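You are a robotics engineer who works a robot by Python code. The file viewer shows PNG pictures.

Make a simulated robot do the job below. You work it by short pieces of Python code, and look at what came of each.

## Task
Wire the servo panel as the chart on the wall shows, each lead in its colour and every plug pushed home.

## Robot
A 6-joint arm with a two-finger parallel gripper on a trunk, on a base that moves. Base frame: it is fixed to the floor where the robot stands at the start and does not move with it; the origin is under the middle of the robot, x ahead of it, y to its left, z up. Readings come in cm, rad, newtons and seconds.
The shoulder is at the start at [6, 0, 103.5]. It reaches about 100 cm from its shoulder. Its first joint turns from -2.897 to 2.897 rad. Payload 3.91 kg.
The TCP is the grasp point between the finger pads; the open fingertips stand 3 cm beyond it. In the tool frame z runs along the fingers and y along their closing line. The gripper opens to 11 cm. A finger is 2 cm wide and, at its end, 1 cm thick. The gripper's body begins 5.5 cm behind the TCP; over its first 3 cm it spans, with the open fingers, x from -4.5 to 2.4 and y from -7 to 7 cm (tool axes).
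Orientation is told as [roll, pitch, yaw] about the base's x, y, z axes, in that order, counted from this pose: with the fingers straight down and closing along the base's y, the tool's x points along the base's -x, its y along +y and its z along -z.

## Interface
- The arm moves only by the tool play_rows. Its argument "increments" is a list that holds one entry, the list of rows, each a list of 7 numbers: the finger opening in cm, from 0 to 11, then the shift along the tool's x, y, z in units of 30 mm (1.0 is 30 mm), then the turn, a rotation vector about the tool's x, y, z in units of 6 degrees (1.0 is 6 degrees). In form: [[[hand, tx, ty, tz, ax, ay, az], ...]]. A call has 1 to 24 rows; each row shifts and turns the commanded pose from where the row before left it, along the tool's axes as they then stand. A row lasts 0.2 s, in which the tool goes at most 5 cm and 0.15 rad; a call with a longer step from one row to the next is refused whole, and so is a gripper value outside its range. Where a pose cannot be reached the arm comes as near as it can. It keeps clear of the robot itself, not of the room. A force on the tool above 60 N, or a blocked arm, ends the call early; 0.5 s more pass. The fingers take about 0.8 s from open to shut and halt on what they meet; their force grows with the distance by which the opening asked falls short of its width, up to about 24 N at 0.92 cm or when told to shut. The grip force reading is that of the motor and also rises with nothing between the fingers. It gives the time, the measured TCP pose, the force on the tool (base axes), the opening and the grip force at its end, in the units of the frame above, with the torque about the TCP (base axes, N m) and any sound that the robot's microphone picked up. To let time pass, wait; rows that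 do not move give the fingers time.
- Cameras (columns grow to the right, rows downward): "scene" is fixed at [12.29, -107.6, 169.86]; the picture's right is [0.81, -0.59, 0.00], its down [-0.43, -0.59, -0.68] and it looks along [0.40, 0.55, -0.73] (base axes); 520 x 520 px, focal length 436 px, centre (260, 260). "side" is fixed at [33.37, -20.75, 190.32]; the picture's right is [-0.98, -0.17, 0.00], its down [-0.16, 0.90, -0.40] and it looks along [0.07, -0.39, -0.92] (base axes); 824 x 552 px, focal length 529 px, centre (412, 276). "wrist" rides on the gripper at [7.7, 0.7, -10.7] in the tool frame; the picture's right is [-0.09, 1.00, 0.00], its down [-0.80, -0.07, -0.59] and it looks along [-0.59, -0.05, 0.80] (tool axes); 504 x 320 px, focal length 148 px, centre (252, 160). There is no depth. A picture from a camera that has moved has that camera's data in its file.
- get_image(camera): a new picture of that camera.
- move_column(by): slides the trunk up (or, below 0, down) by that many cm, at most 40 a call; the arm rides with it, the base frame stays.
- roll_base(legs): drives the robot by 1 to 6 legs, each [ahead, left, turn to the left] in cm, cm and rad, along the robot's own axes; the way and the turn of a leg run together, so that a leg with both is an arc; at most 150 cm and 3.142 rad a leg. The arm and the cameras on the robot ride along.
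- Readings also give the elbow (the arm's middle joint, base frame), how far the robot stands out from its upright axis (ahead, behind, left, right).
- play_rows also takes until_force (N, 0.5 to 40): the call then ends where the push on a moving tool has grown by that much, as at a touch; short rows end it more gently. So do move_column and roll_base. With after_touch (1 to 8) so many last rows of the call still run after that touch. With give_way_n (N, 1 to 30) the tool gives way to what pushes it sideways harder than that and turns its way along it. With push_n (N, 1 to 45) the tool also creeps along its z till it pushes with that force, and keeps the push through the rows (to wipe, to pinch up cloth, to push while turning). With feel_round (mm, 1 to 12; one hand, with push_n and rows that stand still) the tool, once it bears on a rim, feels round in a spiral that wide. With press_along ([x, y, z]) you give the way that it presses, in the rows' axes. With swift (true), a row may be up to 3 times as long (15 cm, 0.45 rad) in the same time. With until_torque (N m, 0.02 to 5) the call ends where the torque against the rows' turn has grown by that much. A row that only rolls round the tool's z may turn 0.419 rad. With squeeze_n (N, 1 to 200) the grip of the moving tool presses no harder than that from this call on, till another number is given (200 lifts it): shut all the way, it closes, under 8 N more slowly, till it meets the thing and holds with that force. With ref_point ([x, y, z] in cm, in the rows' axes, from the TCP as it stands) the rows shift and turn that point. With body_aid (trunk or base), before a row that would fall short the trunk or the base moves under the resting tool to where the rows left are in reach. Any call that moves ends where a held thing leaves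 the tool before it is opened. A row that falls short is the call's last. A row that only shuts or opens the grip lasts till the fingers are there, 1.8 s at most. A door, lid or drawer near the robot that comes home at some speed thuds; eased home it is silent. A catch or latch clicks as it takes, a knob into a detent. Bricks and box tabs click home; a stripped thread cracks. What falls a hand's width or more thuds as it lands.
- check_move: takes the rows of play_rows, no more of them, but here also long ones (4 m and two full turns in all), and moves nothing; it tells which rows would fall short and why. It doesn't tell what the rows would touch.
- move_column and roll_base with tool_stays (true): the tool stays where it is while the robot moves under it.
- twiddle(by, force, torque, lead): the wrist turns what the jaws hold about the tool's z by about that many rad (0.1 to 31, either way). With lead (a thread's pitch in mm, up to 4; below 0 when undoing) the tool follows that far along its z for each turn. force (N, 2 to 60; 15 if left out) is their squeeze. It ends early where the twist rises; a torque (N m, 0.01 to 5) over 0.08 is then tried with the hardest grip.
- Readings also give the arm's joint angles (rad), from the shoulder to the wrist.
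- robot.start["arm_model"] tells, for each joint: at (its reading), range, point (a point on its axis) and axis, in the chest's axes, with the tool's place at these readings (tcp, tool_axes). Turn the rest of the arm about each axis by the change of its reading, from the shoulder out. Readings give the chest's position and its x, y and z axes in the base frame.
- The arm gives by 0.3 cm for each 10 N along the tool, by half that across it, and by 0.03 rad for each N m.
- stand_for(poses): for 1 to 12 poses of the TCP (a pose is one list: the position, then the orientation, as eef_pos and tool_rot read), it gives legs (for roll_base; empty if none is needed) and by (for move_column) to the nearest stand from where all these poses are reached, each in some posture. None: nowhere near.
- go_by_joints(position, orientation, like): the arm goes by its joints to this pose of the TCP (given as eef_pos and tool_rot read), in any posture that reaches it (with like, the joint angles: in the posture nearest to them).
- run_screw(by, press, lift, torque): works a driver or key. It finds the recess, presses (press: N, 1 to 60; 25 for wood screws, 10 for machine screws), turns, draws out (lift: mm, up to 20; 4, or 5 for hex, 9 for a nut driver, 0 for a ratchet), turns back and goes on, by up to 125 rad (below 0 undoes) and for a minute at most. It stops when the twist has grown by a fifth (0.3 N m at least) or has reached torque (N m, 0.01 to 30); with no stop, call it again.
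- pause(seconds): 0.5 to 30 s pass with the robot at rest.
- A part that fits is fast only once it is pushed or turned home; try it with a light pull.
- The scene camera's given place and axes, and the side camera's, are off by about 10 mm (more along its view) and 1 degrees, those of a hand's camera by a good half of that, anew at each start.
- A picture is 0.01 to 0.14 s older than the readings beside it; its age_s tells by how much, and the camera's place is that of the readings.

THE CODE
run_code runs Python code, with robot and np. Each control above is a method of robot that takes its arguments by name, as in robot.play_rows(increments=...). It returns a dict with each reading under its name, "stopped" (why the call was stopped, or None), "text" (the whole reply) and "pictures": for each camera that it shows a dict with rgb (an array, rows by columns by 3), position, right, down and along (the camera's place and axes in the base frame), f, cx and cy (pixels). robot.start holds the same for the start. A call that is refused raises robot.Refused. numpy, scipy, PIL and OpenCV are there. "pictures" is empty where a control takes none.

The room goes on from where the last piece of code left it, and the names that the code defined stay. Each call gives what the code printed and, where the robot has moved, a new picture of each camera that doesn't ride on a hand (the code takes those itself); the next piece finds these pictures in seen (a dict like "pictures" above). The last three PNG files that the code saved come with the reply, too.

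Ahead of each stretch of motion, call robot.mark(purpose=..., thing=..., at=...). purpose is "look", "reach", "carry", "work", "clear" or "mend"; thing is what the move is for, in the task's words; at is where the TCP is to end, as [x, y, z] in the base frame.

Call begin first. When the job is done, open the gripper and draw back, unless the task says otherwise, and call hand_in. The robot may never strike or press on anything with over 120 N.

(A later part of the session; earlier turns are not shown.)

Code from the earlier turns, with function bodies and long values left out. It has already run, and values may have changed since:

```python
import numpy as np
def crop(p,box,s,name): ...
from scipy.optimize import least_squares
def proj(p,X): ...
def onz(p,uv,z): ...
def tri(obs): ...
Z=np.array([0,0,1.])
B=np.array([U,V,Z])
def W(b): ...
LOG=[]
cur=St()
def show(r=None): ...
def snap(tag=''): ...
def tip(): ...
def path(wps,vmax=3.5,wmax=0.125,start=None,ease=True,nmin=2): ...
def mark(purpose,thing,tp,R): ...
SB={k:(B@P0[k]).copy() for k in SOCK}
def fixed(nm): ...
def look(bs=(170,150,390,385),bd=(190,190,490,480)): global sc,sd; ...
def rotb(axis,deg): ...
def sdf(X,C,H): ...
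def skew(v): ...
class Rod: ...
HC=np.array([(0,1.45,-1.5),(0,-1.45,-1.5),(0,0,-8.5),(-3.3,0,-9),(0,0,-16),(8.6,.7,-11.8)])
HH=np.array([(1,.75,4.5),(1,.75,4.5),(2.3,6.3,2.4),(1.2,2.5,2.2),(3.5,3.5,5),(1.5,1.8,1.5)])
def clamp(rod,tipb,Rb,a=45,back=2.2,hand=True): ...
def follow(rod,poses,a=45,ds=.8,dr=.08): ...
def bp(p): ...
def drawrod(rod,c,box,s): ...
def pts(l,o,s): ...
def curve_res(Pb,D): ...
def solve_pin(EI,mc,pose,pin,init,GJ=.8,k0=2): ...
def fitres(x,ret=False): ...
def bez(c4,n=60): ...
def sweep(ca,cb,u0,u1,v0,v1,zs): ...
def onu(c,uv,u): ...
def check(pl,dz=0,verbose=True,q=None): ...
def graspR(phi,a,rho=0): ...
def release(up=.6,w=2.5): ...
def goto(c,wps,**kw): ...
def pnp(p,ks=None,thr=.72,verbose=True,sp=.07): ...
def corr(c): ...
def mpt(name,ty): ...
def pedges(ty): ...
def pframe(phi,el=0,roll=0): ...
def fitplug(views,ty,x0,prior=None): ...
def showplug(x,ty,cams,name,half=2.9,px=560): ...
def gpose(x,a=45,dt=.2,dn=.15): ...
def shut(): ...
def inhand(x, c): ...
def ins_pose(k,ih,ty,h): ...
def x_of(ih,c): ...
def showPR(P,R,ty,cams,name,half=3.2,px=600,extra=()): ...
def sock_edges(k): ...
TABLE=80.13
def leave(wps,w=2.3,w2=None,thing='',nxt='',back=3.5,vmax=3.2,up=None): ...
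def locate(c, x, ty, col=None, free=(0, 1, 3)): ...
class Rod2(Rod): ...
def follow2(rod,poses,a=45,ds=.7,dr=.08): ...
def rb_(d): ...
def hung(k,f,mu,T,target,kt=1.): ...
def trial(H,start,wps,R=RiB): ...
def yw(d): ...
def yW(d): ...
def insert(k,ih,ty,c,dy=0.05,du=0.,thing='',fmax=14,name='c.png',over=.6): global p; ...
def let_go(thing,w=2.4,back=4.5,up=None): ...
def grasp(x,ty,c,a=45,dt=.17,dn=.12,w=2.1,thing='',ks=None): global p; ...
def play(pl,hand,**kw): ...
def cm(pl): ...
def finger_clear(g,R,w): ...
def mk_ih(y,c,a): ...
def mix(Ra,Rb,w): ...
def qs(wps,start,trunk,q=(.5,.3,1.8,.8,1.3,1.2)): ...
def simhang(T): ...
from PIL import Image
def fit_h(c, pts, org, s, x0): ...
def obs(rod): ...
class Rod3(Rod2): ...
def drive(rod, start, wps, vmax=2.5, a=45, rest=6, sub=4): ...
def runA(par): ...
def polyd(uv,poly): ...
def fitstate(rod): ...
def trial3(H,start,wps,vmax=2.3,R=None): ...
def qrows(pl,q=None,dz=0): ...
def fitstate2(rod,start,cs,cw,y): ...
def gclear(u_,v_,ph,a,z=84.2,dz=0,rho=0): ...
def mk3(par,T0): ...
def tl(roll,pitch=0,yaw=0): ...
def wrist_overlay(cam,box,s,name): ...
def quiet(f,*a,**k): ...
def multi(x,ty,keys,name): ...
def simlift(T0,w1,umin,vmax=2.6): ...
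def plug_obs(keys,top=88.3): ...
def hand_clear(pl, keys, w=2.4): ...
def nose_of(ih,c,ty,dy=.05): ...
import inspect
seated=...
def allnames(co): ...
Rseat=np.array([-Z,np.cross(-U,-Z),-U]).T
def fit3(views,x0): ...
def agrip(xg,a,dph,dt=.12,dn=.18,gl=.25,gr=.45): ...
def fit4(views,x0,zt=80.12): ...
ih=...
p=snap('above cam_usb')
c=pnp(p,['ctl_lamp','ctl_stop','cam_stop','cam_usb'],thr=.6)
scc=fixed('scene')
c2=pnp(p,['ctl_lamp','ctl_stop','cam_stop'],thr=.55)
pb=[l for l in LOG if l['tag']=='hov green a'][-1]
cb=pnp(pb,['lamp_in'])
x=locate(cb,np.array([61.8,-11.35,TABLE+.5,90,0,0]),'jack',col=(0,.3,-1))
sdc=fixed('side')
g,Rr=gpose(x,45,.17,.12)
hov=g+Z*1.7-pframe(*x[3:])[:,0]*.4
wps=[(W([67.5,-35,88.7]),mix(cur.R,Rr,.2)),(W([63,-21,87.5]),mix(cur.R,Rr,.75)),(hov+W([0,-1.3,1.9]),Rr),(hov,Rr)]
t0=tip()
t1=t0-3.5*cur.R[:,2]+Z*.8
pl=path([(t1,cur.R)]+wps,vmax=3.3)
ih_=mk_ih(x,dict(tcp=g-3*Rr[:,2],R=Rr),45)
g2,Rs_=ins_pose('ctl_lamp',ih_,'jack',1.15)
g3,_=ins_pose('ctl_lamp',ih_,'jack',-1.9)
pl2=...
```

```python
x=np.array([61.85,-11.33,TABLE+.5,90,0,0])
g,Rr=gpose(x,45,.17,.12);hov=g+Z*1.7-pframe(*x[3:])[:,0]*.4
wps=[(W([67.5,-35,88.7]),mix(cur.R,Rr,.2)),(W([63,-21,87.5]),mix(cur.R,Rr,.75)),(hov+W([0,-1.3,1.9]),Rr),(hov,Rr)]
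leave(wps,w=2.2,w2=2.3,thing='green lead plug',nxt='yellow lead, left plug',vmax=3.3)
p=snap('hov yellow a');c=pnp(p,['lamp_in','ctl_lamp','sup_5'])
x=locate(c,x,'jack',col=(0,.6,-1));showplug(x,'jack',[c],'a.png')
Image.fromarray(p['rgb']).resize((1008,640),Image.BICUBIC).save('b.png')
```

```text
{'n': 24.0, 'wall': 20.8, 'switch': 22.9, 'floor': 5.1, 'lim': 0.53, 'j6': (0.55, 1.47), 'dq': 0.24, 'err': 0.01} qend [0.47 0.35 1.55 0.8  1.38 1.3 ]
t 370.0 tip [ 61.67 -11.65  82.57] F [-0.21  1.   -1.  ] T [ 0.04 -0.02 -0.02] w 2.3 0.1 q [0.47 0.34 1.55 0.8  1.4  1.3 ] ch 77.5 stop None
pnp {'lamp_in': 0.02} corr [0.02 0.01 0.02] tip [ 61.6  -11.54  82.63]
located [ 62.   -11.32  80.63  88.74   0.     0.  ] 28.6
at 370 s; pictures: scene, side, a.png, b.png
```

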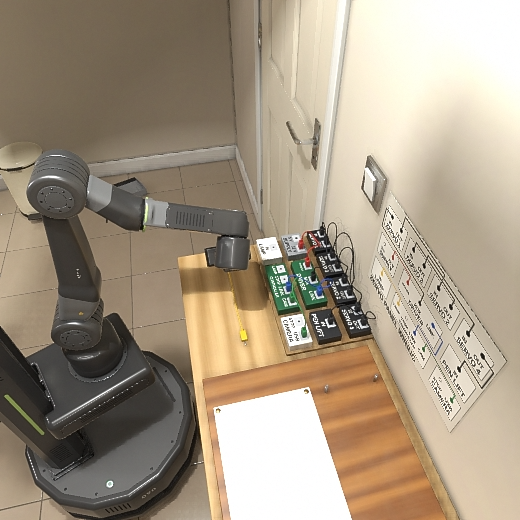

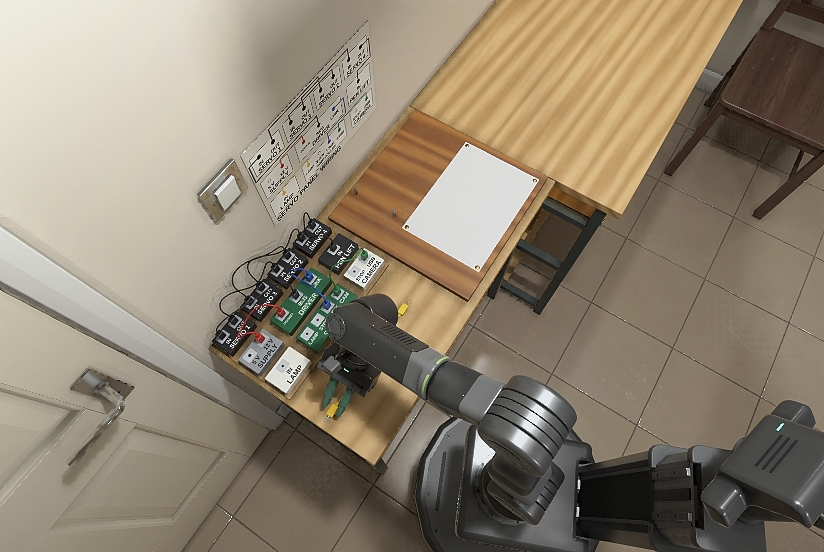

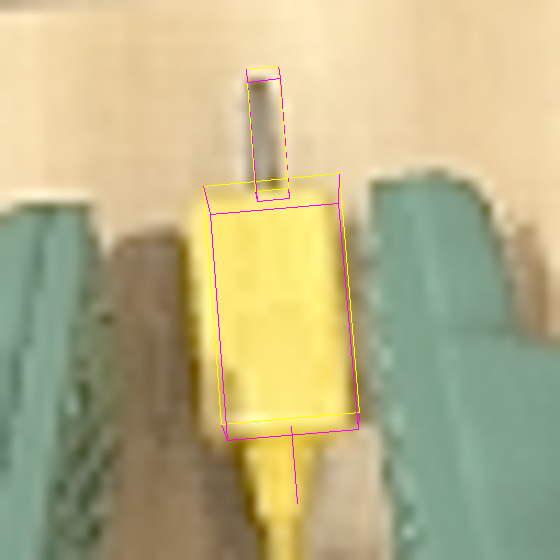

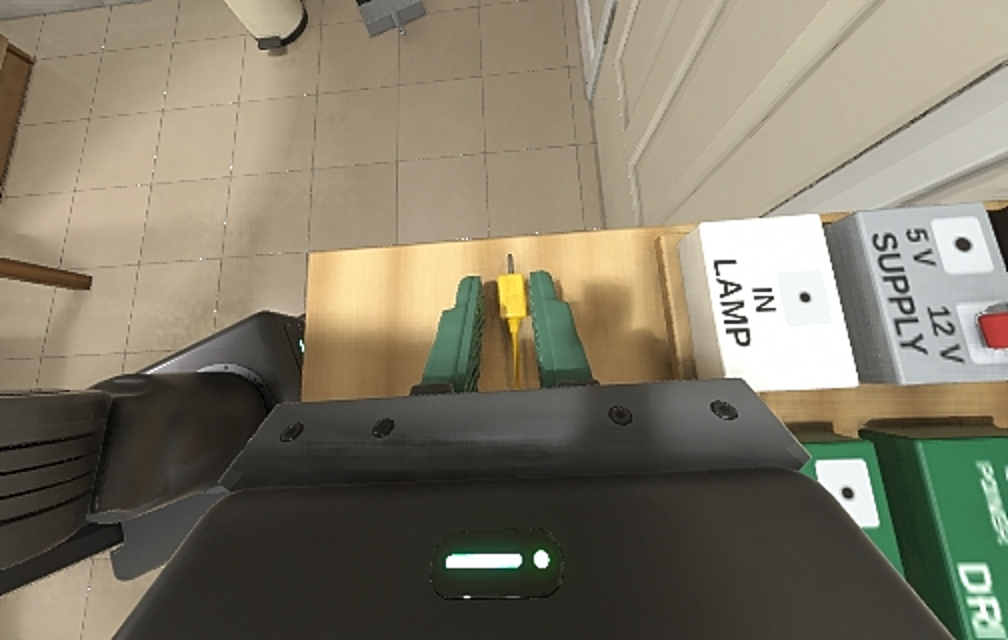

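```python
x=np.array([61.91,-11.42,TABLE+.5,89.8,0,0])
ih,c=grasp(x,'jack',c,a=45,dt=.17,dn=.13,w=2.3,thing='yellow lead, left plug',ks=['lamp_in'])
if ih is not None:
    sdc=fixed('side')
    showPR(*x_of(ih,c),'jack',[c,sdc],'a.png')
    g,Rs_=ins_pose('ctl_lamp',ih,'jack',1.1)
    Rc_=cur.R.copy()
    wps=[(tip()+W([0,-.5,3.2]),mix(Rc_,Rs_,.08)),(W([65,-14.5,87.2]),mix(Rc_,Rs_,.55)),(W([71.8,-20,87.8]),mix(Rc_,Rs_,.96)),(g,Rs_)]
    pl=path(wps,vmax=2.5);print(len(pl),B@g);check(pl);print([hand_clear([s_],seated,1.4) for s_ in pl])
```

```text
{'n': 3.0, 'wall': 23.4, 'switch': 23.1, 'floor': 3.4, 'lim': 0.63, 'j6': (1.35, 1.38), 'dq': 0.03, 'err': 0.01} qend [0.46 0.37 1.57 0.81 1.35 1.26]
t 372.0 tip [ 62.03 -11.32  80.85] F [-0.5 -0.1  0.4] T [-0.01  0.02  0.  ] w 1.41 23.5 q [0.46 0.36 1.57 0.81 1.35 1.27] ch 77.5 stop None
pnp {'lamp_in': 0.05} corr [-0.01  0.06  0.  ] tip [ 61.95 -11.26  80.79]
in hand t,n -0.16350973845869604 -0.16395247556424994
20 [ 75.12 -21.34  87.01]
{'n': 20.0, 'wall': 20.2, 'switch': 23.4, 'floor': 4.9, 'lim': 0.63, 'j6': (0.41, 1.38), 'dq': 0.1, 'err': 0.0} qend [ 0.24  0.22  1.75 -0.3   0.41  0.4 ]
[9.08, 10.64, 12.16, 12.93, 13.39, 13.93, 14.53, 15.08, 15.38, 15.24, 14.65, 13.63, 12.49, 11.26, 9.95, 8.62, 7.32, 6.1, 4.91, 4.31]
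at 372 s; pictures: scene, side, a.png
```

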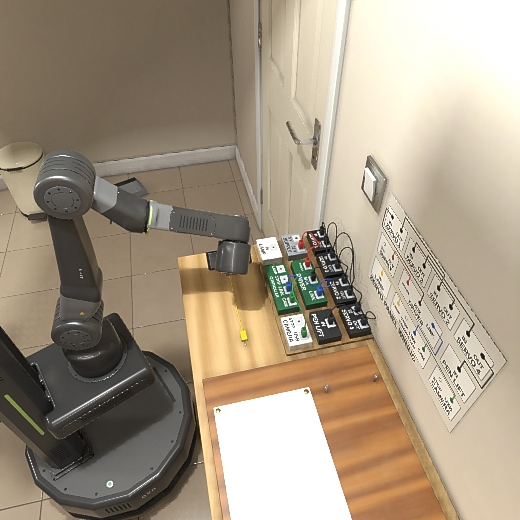

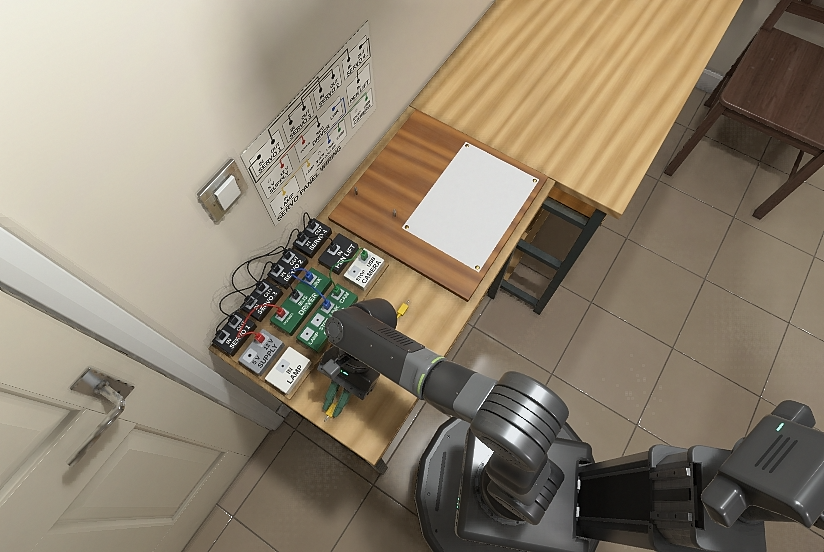

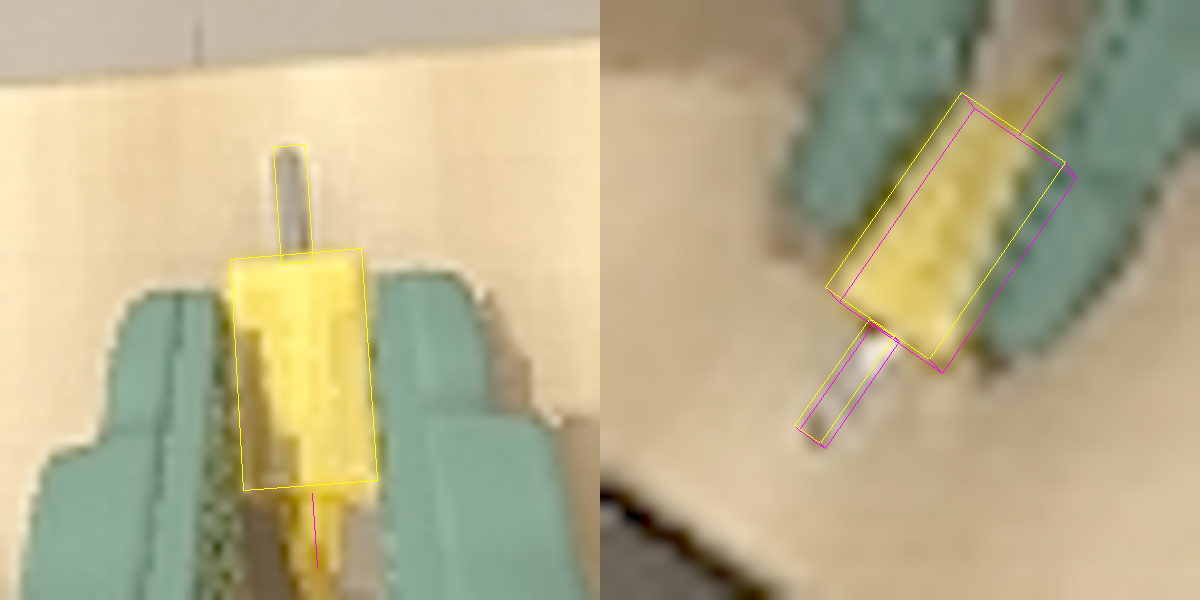

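```python
mark('carry','yellow lead plug to CONTROLLER LAMP',g,Rs_)
play(pl,0);show()
p=snap('above ctl_lamp');c=pnp(p,['ctl_lamp','ctl_stop','lamp_in','cam_stop'],thr=.6)
sdc=fixed('side');scc=fixed('scene')
showPR(*x_of(ih,c),'jack',[c,scc,sdc],'c.png',extra=sock_edges('ctl_lamp'),px=560)
Image.fromarray(p['rgb']).resize((1008,640),Image.BICUBIC).save('b.png')
print(nose_of(ih,c,'jack'),SB['ctl_lamp'])
```

```text
t 376.6 tip [ 75.1  -21.17  87.01] F [-1.06  0.96 -0.5 ] T [0.02 0.01 0.  ] w 1.41 24.2 q [ 0.23  0.22  1.75 -0.32  0.41  0.42] ch 77.5 stop None
pnp {'ctl_lamp': 0.04, 'ctl_stop': 0.12, 'lamp_in': 0.09, 'cam_stop': 0.1} corr [ 0.07 -0.   -0.  ] tip [ 75.19 -21.19  87.03]
[ 75.36 -21.15  84.59] [ 75.29 -21.3   83.48]
at 377 s; pictures: scene, side, c.png, b.png
```

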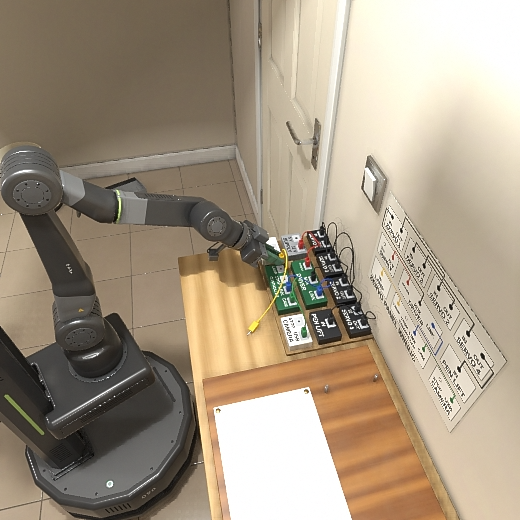

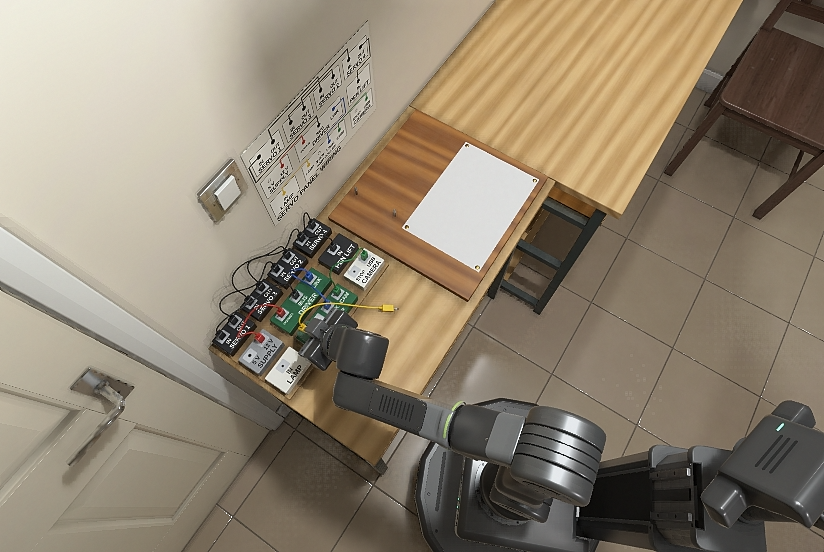

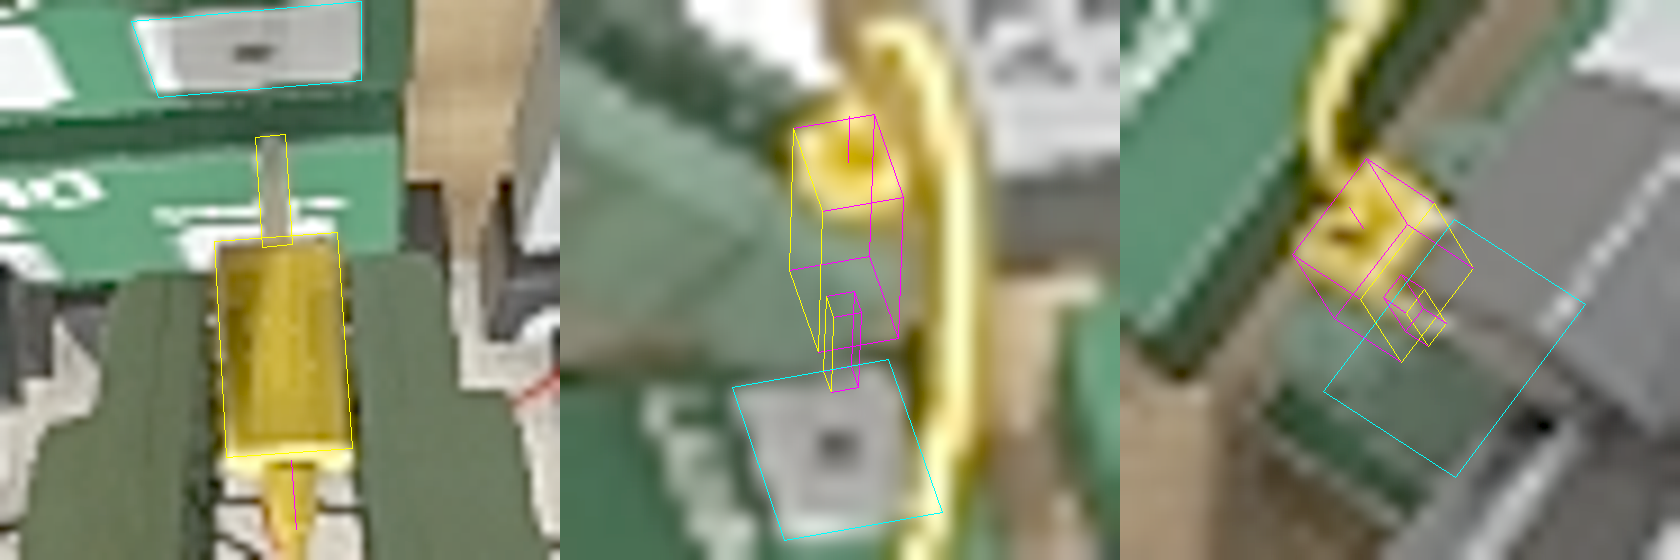

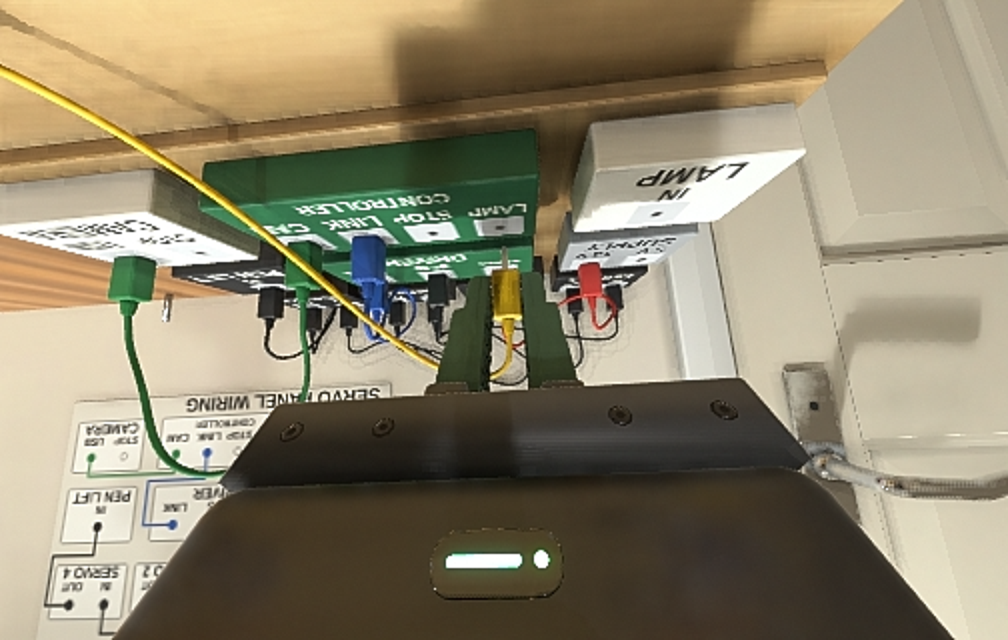

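```python
r=insert('ctl_lamp',ih,'jack',c,thing='yellow lead plug into CONTROLLER LAMP',over=.58,fmax=15)
c2=pnp(p,['ctl_stop','lamp_in','cam_stop'],thr=.55)
showPR(W(SB['ctl_lamp']+[0,0,1.25]),Rseat,'jack',[c2],'a.png',half=2.2,px=700,extra=sock_edges('ctl_lamp'));print(nose_of(ih,c2,'jack'))
sdc=fixed('side');scc=fixed('scene')
x=np.array([0,0,81,-30,18,0.]);x[:2]=(B@onz(sdc,(387.5,308),81.3))[:2];print(x)
showplug(x,'jack',[sdc,scc],'b.png',half=4,px=700)
```

```text
offset [-0.07 -0.15 -1.11]
t 380.2 tip [ 75.05 -21.48  84.59] F [-0.83 -3.4  12.8 ] T [-0.04 -0.15 -0.01] w 1.41 24.2 q [ 0.24  0.25  1.81 -0.38  0.31  0.47] ch 77.6 stop None
depth 1.31 of 1.35 heard snap
pnp {'ctl_stop': 0.2, 'lamp_in': 0.05, 'cam_stop': 0.06} corr [-0.    0.05 -0.02] tip [ 75.04 -21.37  84.57]
[ 75.23 -21.32  82.13]
[ 64.74 -36.03  81.   -30.    18.     0.  ]
at 380 s; pictures: scene, side, c.png, a.png, b.png
```

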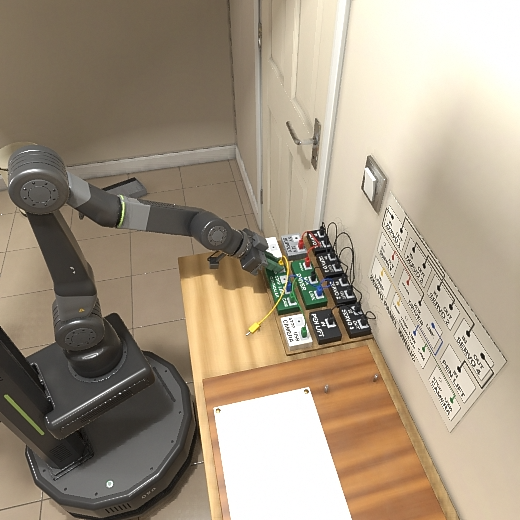

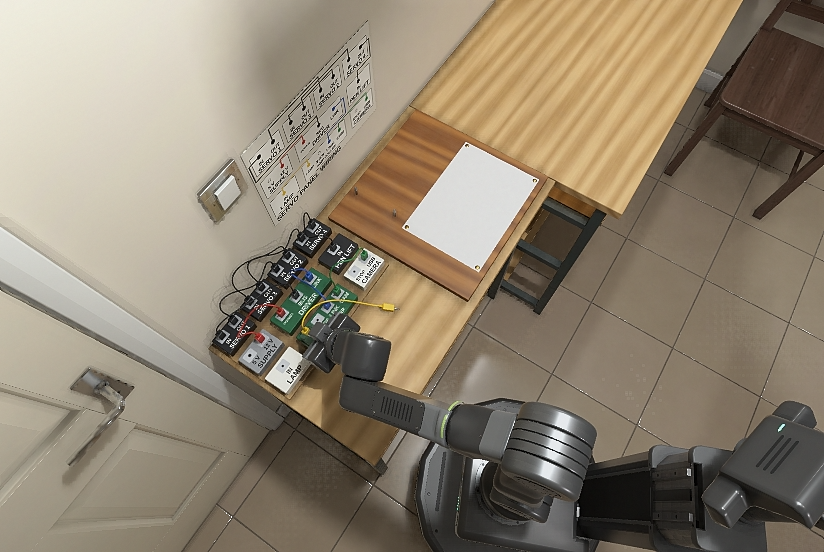

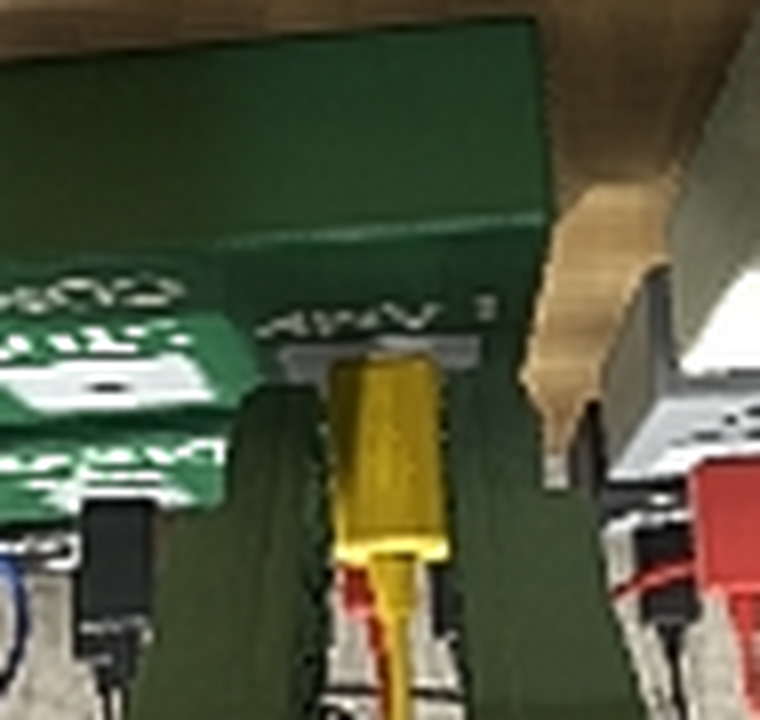

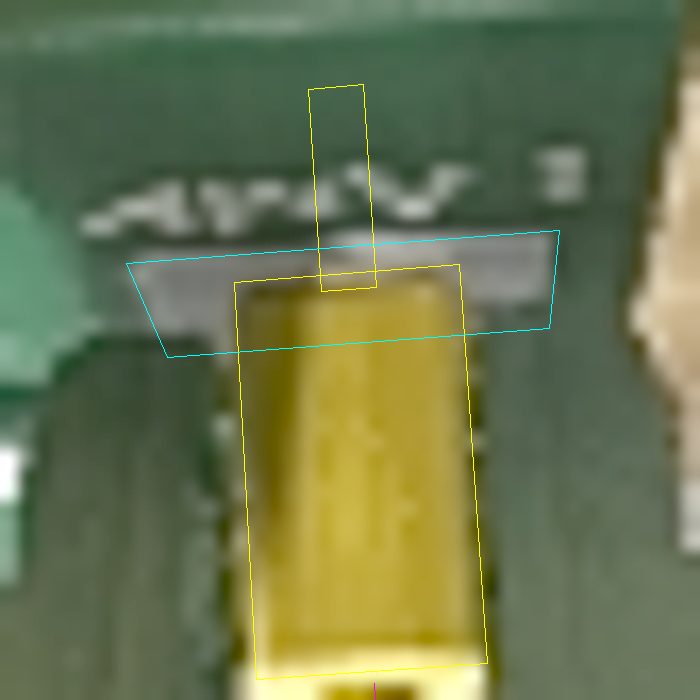

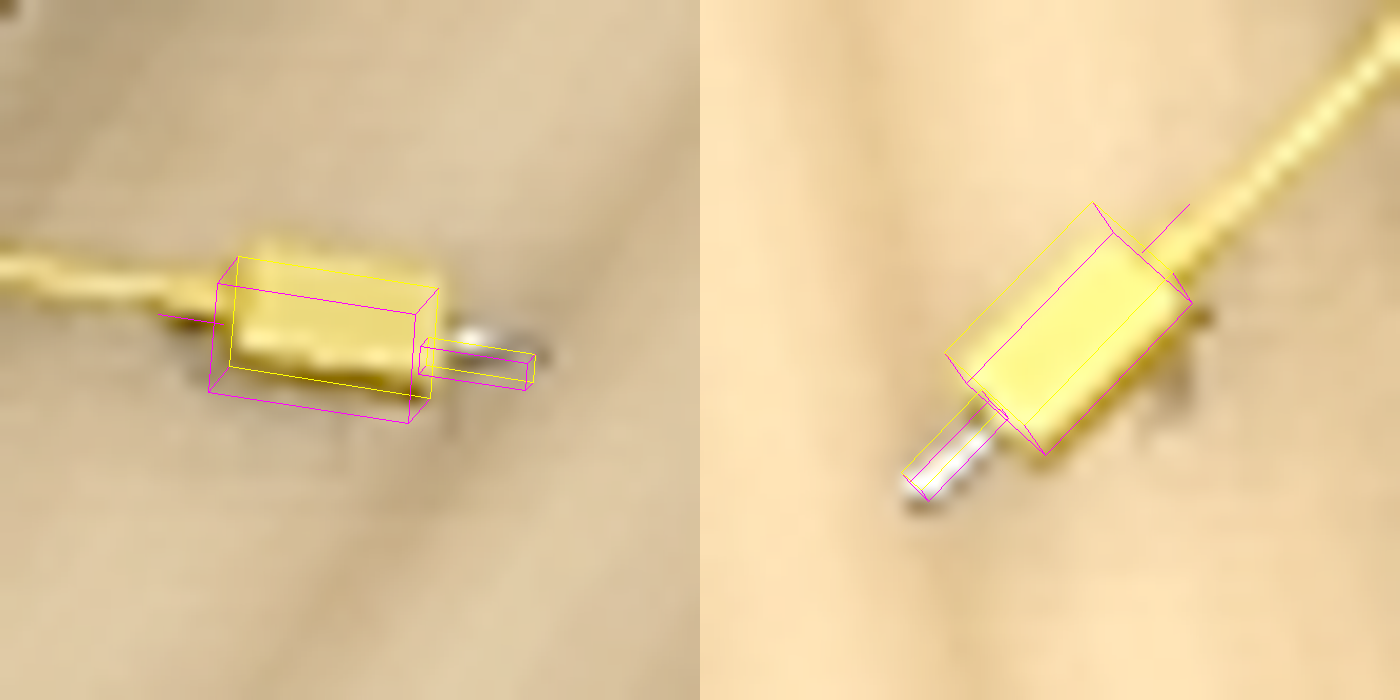

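```python
seated.append('ctl_lamp')
def cropinfo(x,c_,half,px):
    R_=pframe(*x[3:]);P_=W(x[:3]);uv=proj(c_,P_+R_[:,0]*.3)[0];h=int(np.ceil(half*c_['f']/((P_-c_['position'])@c_['along'])));return np.round(uv).astype(int)-h,px/(2*h)
def fit5(views,x0,zt=80.13,el0=15):
    def rs(x):
        R=pframe(*x[3:]);lowest=min((W(x[:3])+np.array([(2.5,0,-.175)]+[(1.25,s*.7,-.5) for s in(1,-1)])@R.T)[:,2])
        return np.r_[np.concatenate([((proj(c_,W(x[:3])+np.array([a for a,b in d])@R.T)-(np.array(o)+np.array([b for a,b in d])/s))/sg).ravel() for c_,d,o,s,sg in views]),(lowest-zt)/.05,(x[4]-el0)/8,x[5]/4]
    o=least_squares(rs,np.array(x0,float),x_scale=[1,1,1,30,30,30]);print(o.x,np.sqrt(np.diag(np.linalg.inv(o.jac.T@o.jac))),o.fun.round(1));return o.x
o1,s1=cropinfo(x,sdc,4,700);o2,s2=cropinfo(x,scc,4,700)
d1=[((2.6,0,0),(552,358)),((-1.25,.7,.5),(250,235)),((1.25,.7,.5),(447,270)),((-1.25,-.7,.5),(238,345)),((1.25,-.7,.5),(437,378)),((-2.3,0,0),(150,290))]
d2=[((2.6,0,0),(210,500)),((1.25,0,0),(298,418)),((-2.3,0,0),(515,212)),((1.25,.7,-.5),(345,465))]
xy=fit5([(sdc,d1,o1,s1,.5),(scc,d2,o2,s2,.5)],x)
showplug(xy,'jack',[sdc,scc],'b.png',half=4,px=700)
xx=xy.copy();xx[5]=0
g,Rr=gpose(xx,45,.17,.1);hov=g+Z*1.9-pframe(xx[3])[:,0]*.2
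wps=[(W([67,-25.5,88.5]),mix(cur.R,Rr,.25)),(W([64.5,-33.5,87]),mix(cur.R,Rr,.8)),(hov+W([0,.3,1.6]),Rr),(hov,Rr)]
t0=tip();t1=t0-3.5*cur.R[:,2]+Z*.8
pl=path([(t1,cur.R)]+wps,vmax=3.2);print(len(pl));check(pl+[(g-3*Rr[:,2],Rr)]);print([hand_clear([s_],seated,2.3) for s_ in pl+[(g-3*Rr[:,2],Rr)]])
# cable of the yellow lead, triangulated roughly
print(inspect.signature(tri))
crop(sdc,(295,280,405,345),9,'a.png');crop(scc,(235,245,325,345),8,'c.png')
```

```text
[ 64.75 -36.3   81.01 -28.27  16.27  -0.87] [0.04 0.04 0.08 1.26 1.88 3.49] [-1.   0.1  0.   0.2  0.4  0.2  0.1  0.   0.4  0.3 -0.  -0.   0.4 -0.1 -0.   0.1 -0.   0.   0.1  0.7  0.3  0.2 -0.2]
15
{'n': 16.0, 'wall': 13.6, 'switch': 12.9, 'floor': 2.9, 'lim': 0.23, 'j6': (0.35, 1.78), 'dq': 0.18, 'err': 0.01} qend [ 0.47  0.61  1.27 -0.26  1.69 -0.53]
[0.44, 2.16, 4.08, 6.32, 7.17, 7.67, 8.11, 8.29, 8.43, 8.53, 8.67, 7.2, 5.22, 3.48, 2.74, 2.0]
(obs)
at 380 s; pictures: b.png, a.png, c.png
```

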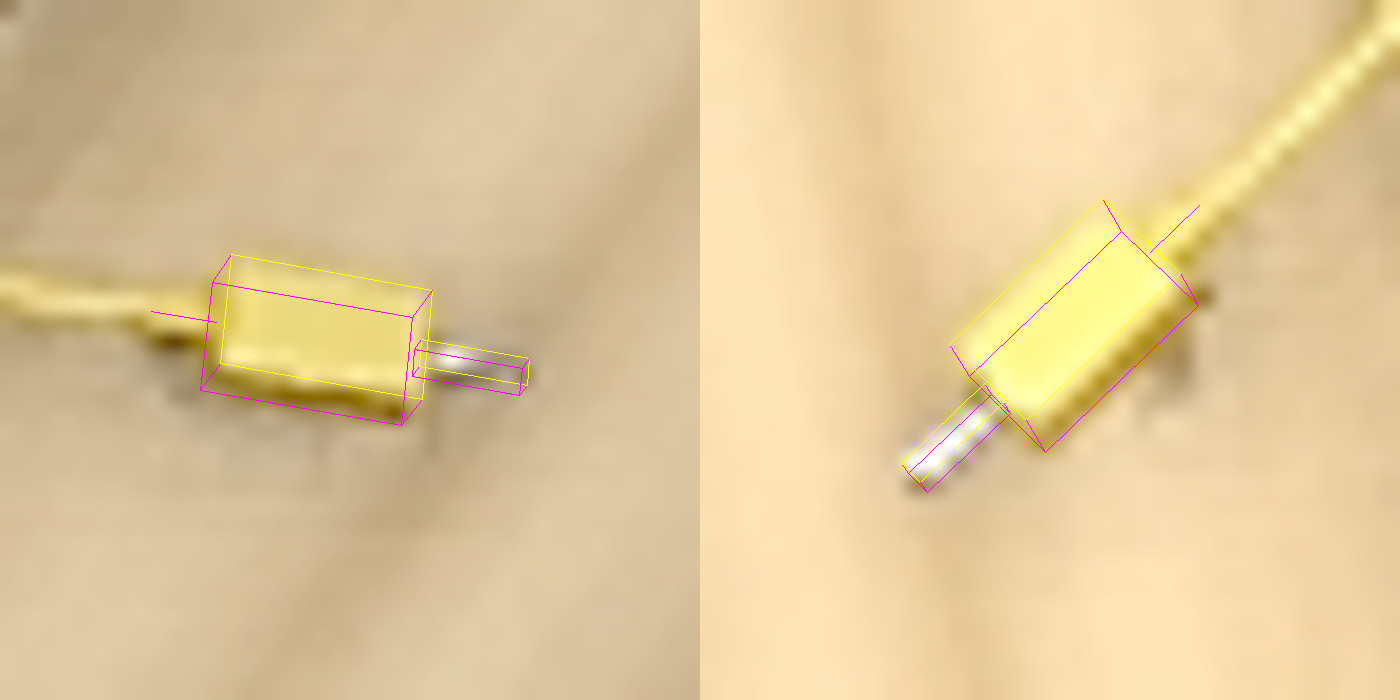

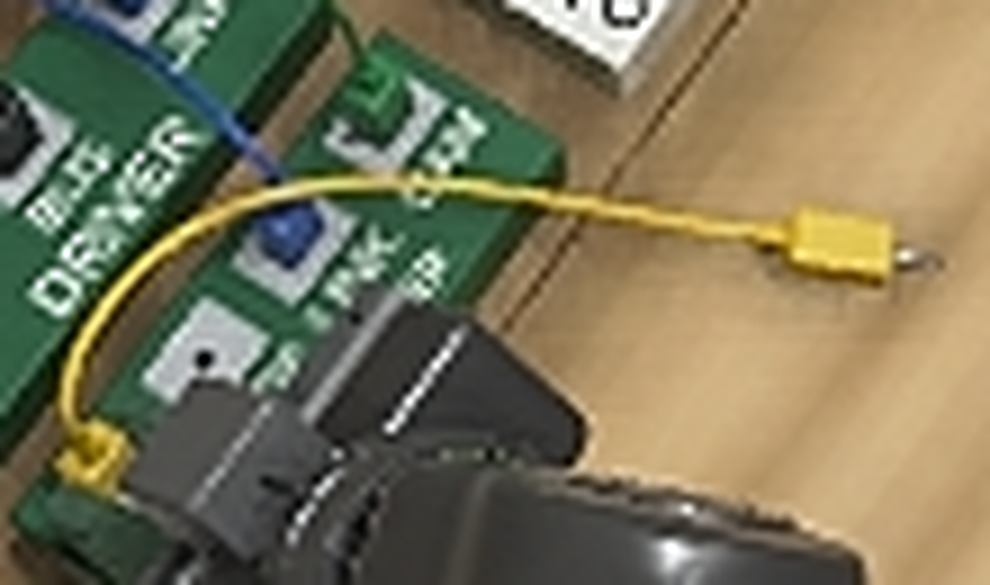

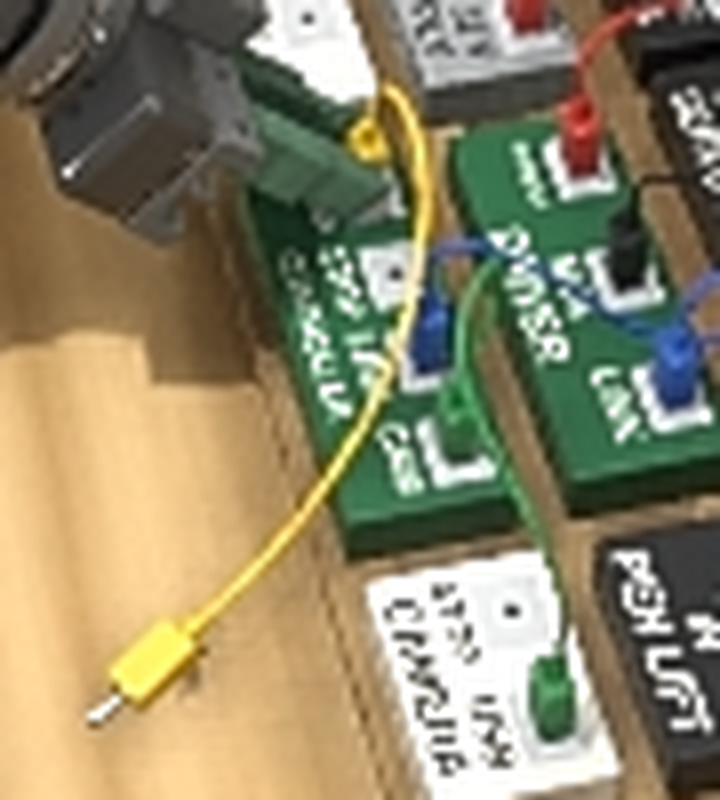

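```python
for a in (42,44):
    g,Rr=gpose(xx,a,.17,.1);hov=g+Z*1.9-pframe(xx[3])[:,0]*.2
    wps=[(W([66.5,-25.5,88.5]),mix(cur.R,Rr,.22)),(W([64,-33.8,87]),mix(cur.R,Rr,.78)),(hov+W([-.2,.2,1.6]),Rr),(hov,Rr)]
    pl=path([(t1,cur.R)]+wps,vmax=3.2)
    ih_=mk_ih(xx,dict(tcp=g-3*Rr[:,2],R=Rr),a)
    g2,Rs_=ins_pose('lamp_in',ih_,'jack',1.1);g3,_=ins_pose('lamp_in',ih_,'jack',-1.9)
    pl2=path([(g+W([-.2,.6,3.5]),mix(Rr,Rs_,.07)),(W([65.5,-27,89.5]),mix(Rr,Rs_,.45)),(W([69,-17,90.3]),mix(Rr,Rs_,.85)),(W([73.8,-13.2,88.8]),Rs_),(g2,Rs_),(g3,Rs_)],start=(g,Rr),vmax=2.6)
    check(pl+[(g-3*Rr[:,2],Rr)]+pl2);print([hand_clear([s_],seated,1.4) for s_ in pl2])
    cab=np.array([[75.3,-21.3,88.3],[75.3,-23.5,89.5],[74.8,-27,89],[73.7,-29.8,87.6],[72.3,-31.7,85.8],[70,-33.5,83.3],[67,-35.2,81.7]])
    cab=np.array([np.interp(np.linspace(0,6,40),np.arange(7),cab[:,k]) for k in range(3)]).T@B
    print([round(float(sdf((cab-a_)@R_,HC[2:],HH[2:])[0].min()),1) for a_,R_ in pl+[(g-3*Rr[:,2],Rr)]])
```

```text
in hand t,n -0.16999999999999552 -0.09999999999999648
{'n': 31.0, 'wall': 14.4, 'switch': 13.9, 'floor': 3.3, 'lim': 0.27, 'j6': (0.26, 1.74), 'dq': 0.25, 'err': 0.01} qend [ 0.1   0.29  1.9  -1.05  0.26  1.24]
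[3.51, 5.18, 7.41, 8.6, 8.6, 8.48, 8.3, 8.34, 7.39, 6.65, 6.29, 6.02, 5.86, 5.26, 5.23, 5.23]
[7.4, 9.9, 11.9, 13.5, 13.6, 13.2, 12.6, 11.8, 10.8, 9.7, 8.3, 6.5, 4.6, 3.4, 2.1]
in hand t,n -0.16999999999999552 -0.09999999999999645
{'n': 32.0, 'wall': 13.9, 'switch': 13.3, 'floor': 3.0, 'lim': 0.25, 'j6': (0.32, 1.76), 'dq': 0.21, 'err': 0.01} qend [ 0.07  0.29  1.86 -0.85  0.32  1.06]
[3.16, 4.8, 7.05, 8.59, 8.59, 8.47, 8.29, 8.32, 7.37, 6.62, 6.26, 6.0, 5.88, 5.26, 5.23, 5.23]
[7.3, 9.7, 11.6, 13.3, 13.7, 13.3, 12.8, 12.1, 11.2, 10.2, 9.1, 7.8, 5.9, 4.2, 3.0, 1.7]
at 380 s; pictures: none, as the robot has not moved
```

```python
leave(wps,w=2.2,w2=2.3,thing='yellow lead plug',nxt='yellow lead, free plug',vmax=3.2)
p=snap('hov yellow b');c=pnp(p,['cam_stop','ctl_stop'])
x=locate(c,xx,'jack',col=(0,.6,-1))
sdc=fixed('side');scc=fixed('scene')
showplug(x,'jack',[c,scc,sdc],'a.png',half=3.3)
Image.fromarray(p['rgb']).resize((1008,640),Image.BICUBIC).save('b.png')
```

```text
{'n': 18.0, 'wall': 13.9, 'switch': 13.3, 'floor': 4.9, 'lim': 0.25, 'j6': (0.33, 1.76), 'dq': 0.17, 'err': 0.01} qend [ 0.47  0.59  1.24 -0.25  1.73 -0.55]
t 385.7 tip [ 64.72 -36.24  83.05] F [-0.7  -0.41  0.3 ] T [-0.   -0.04  0.  ] w 2.29 0.1 q [ 0.47  0.58  1.24 -0.25  1.74 -0.54] ch 77.5 stop None
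located [ 64.7  -36.46  81.01 -24.82  16.27   0.  ] 20.9
at 386 s; pictures: scene, side, a.png, b.png
```

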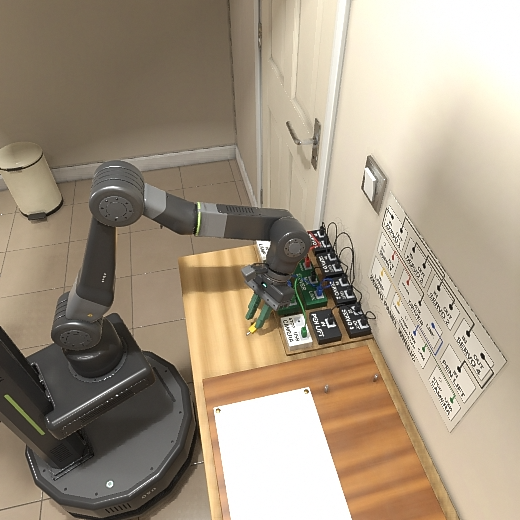

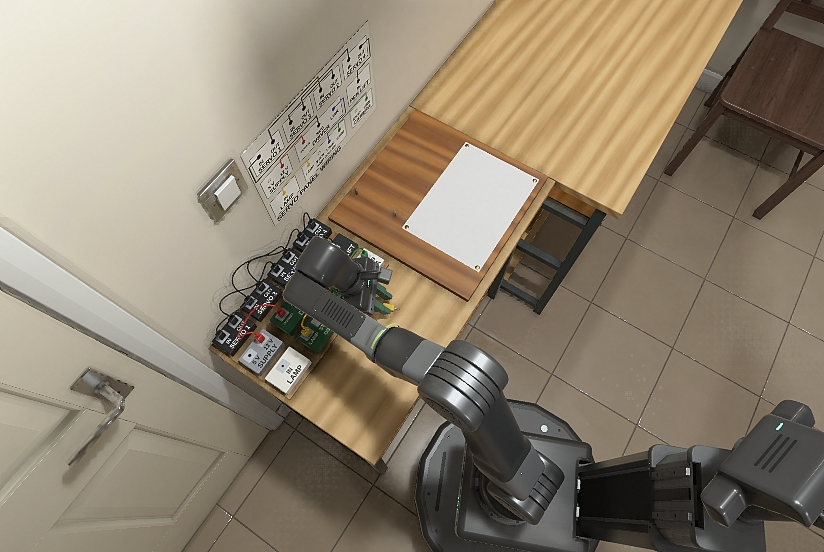

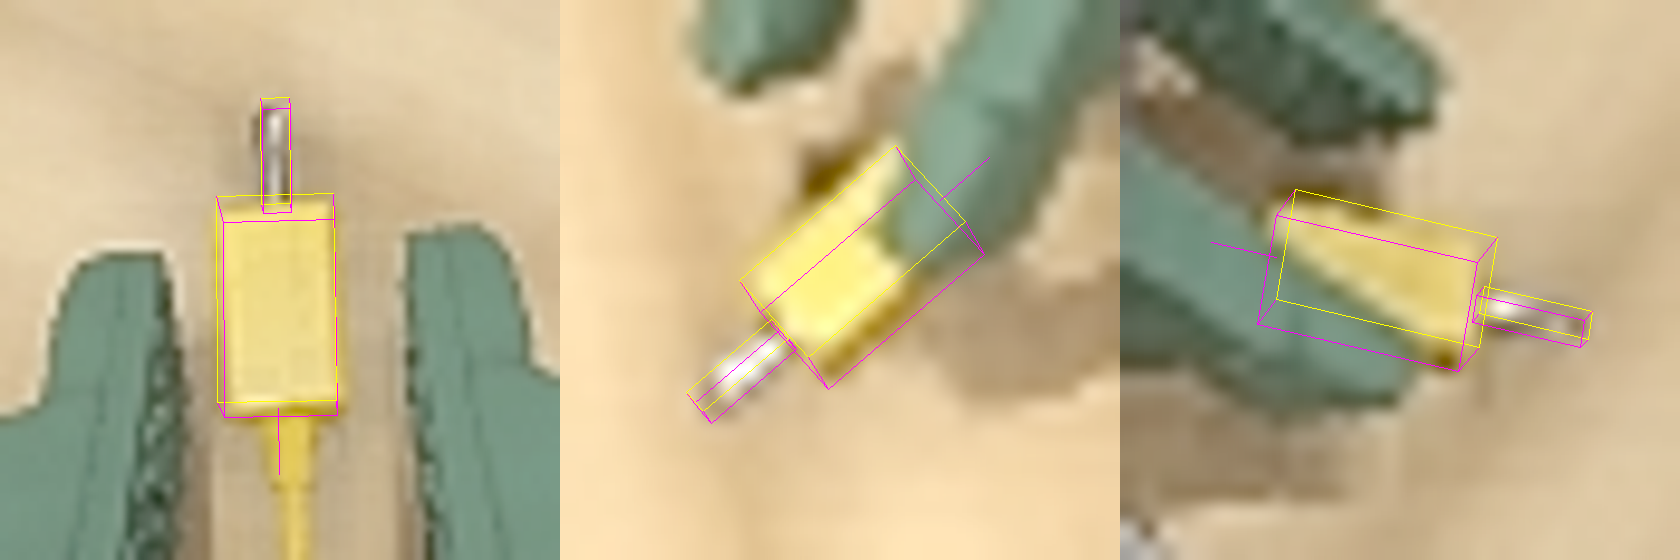

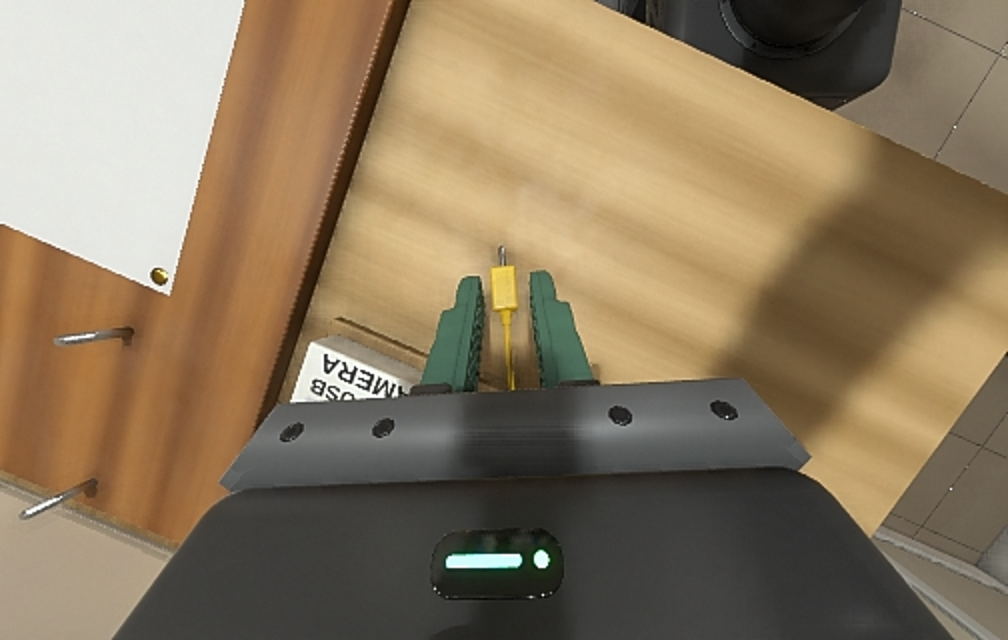

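```python
x=np.array([64.73,-36.42,80.97,-28,15.5,0])
ih,c=grasp(x,'jack',c,a=44,dt=.17,dn=.1,w=2.3,thing='yellow lead, free plug',ks=['cam_stop'])
if ih is not None:
    sdc=fixed('side');scc=fixed('scene')
    showPR(*x_of(ih,c),'jack',[c,scc,sdc],'a.png',px=560)
    g,Rs_=ins_pose('lamp_in',ih,'jack',1.1)
    Rc_=cur.R.copy()
    wps=[(tip()+W([-.2,.6,3.5]),mix(Rc_,Rs_,.07)),(W([65.5,-27,89.5]),mix(Rc_,Rs_,.45)),(W([69,-17,90.3]),mix(Rc_,Rs_,.85)),(W([73.8,-13.2,88.8]),Rs_),(g,Rs_)]
    pl=path(wps,vmax=2.5);print(len(pl),B@g);check(pl);print([hand_clear([s_],seated,1.4) for s_ in pl])
```

```text
{'n': 3.0, 'wall': 13.8, 'switch': 13.8, 'floor': 2.9, 'lim': 0.28, 'j6': (1.69, 1.72), 'dq': 0.02, 'err': 0.01} qend [ 0.48  0.6   1.27 -0.26  1.69 -0.53]
t 387.5 tip [ 64.61 -36.65  80.94] F [-0.1  0.5  0.4] T [-0.02  0.01  0.01] w 1.38 23.6 q [ 0.48  0.6   1.28 -0.26  1.69 -0.53] ch 77.5 stop None
in hand t,n -0.22569477532969942 0.050908174992871515
15 [ 75.34 -13.06  86.95]
{'n': 15.0, 'wall': 14.4, 'switch': 14.4, 'floor': 4.3, 'lim': 0.31, 'j6': (0.41, 1.7), 'dq': 0.2, 'err': 0.01} qend [ 0.06  0.25  1.79 -0.67  0.41  0.87]
[3.05, 4.6, 6.81, 8.61, 8.58, 8.49, 8.3, 8.33, 7.38, 6.62, 6.27, 6.01, 5.93, 5.41, 5.24]
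at 388 s; pictures: scene, side, a.png
```

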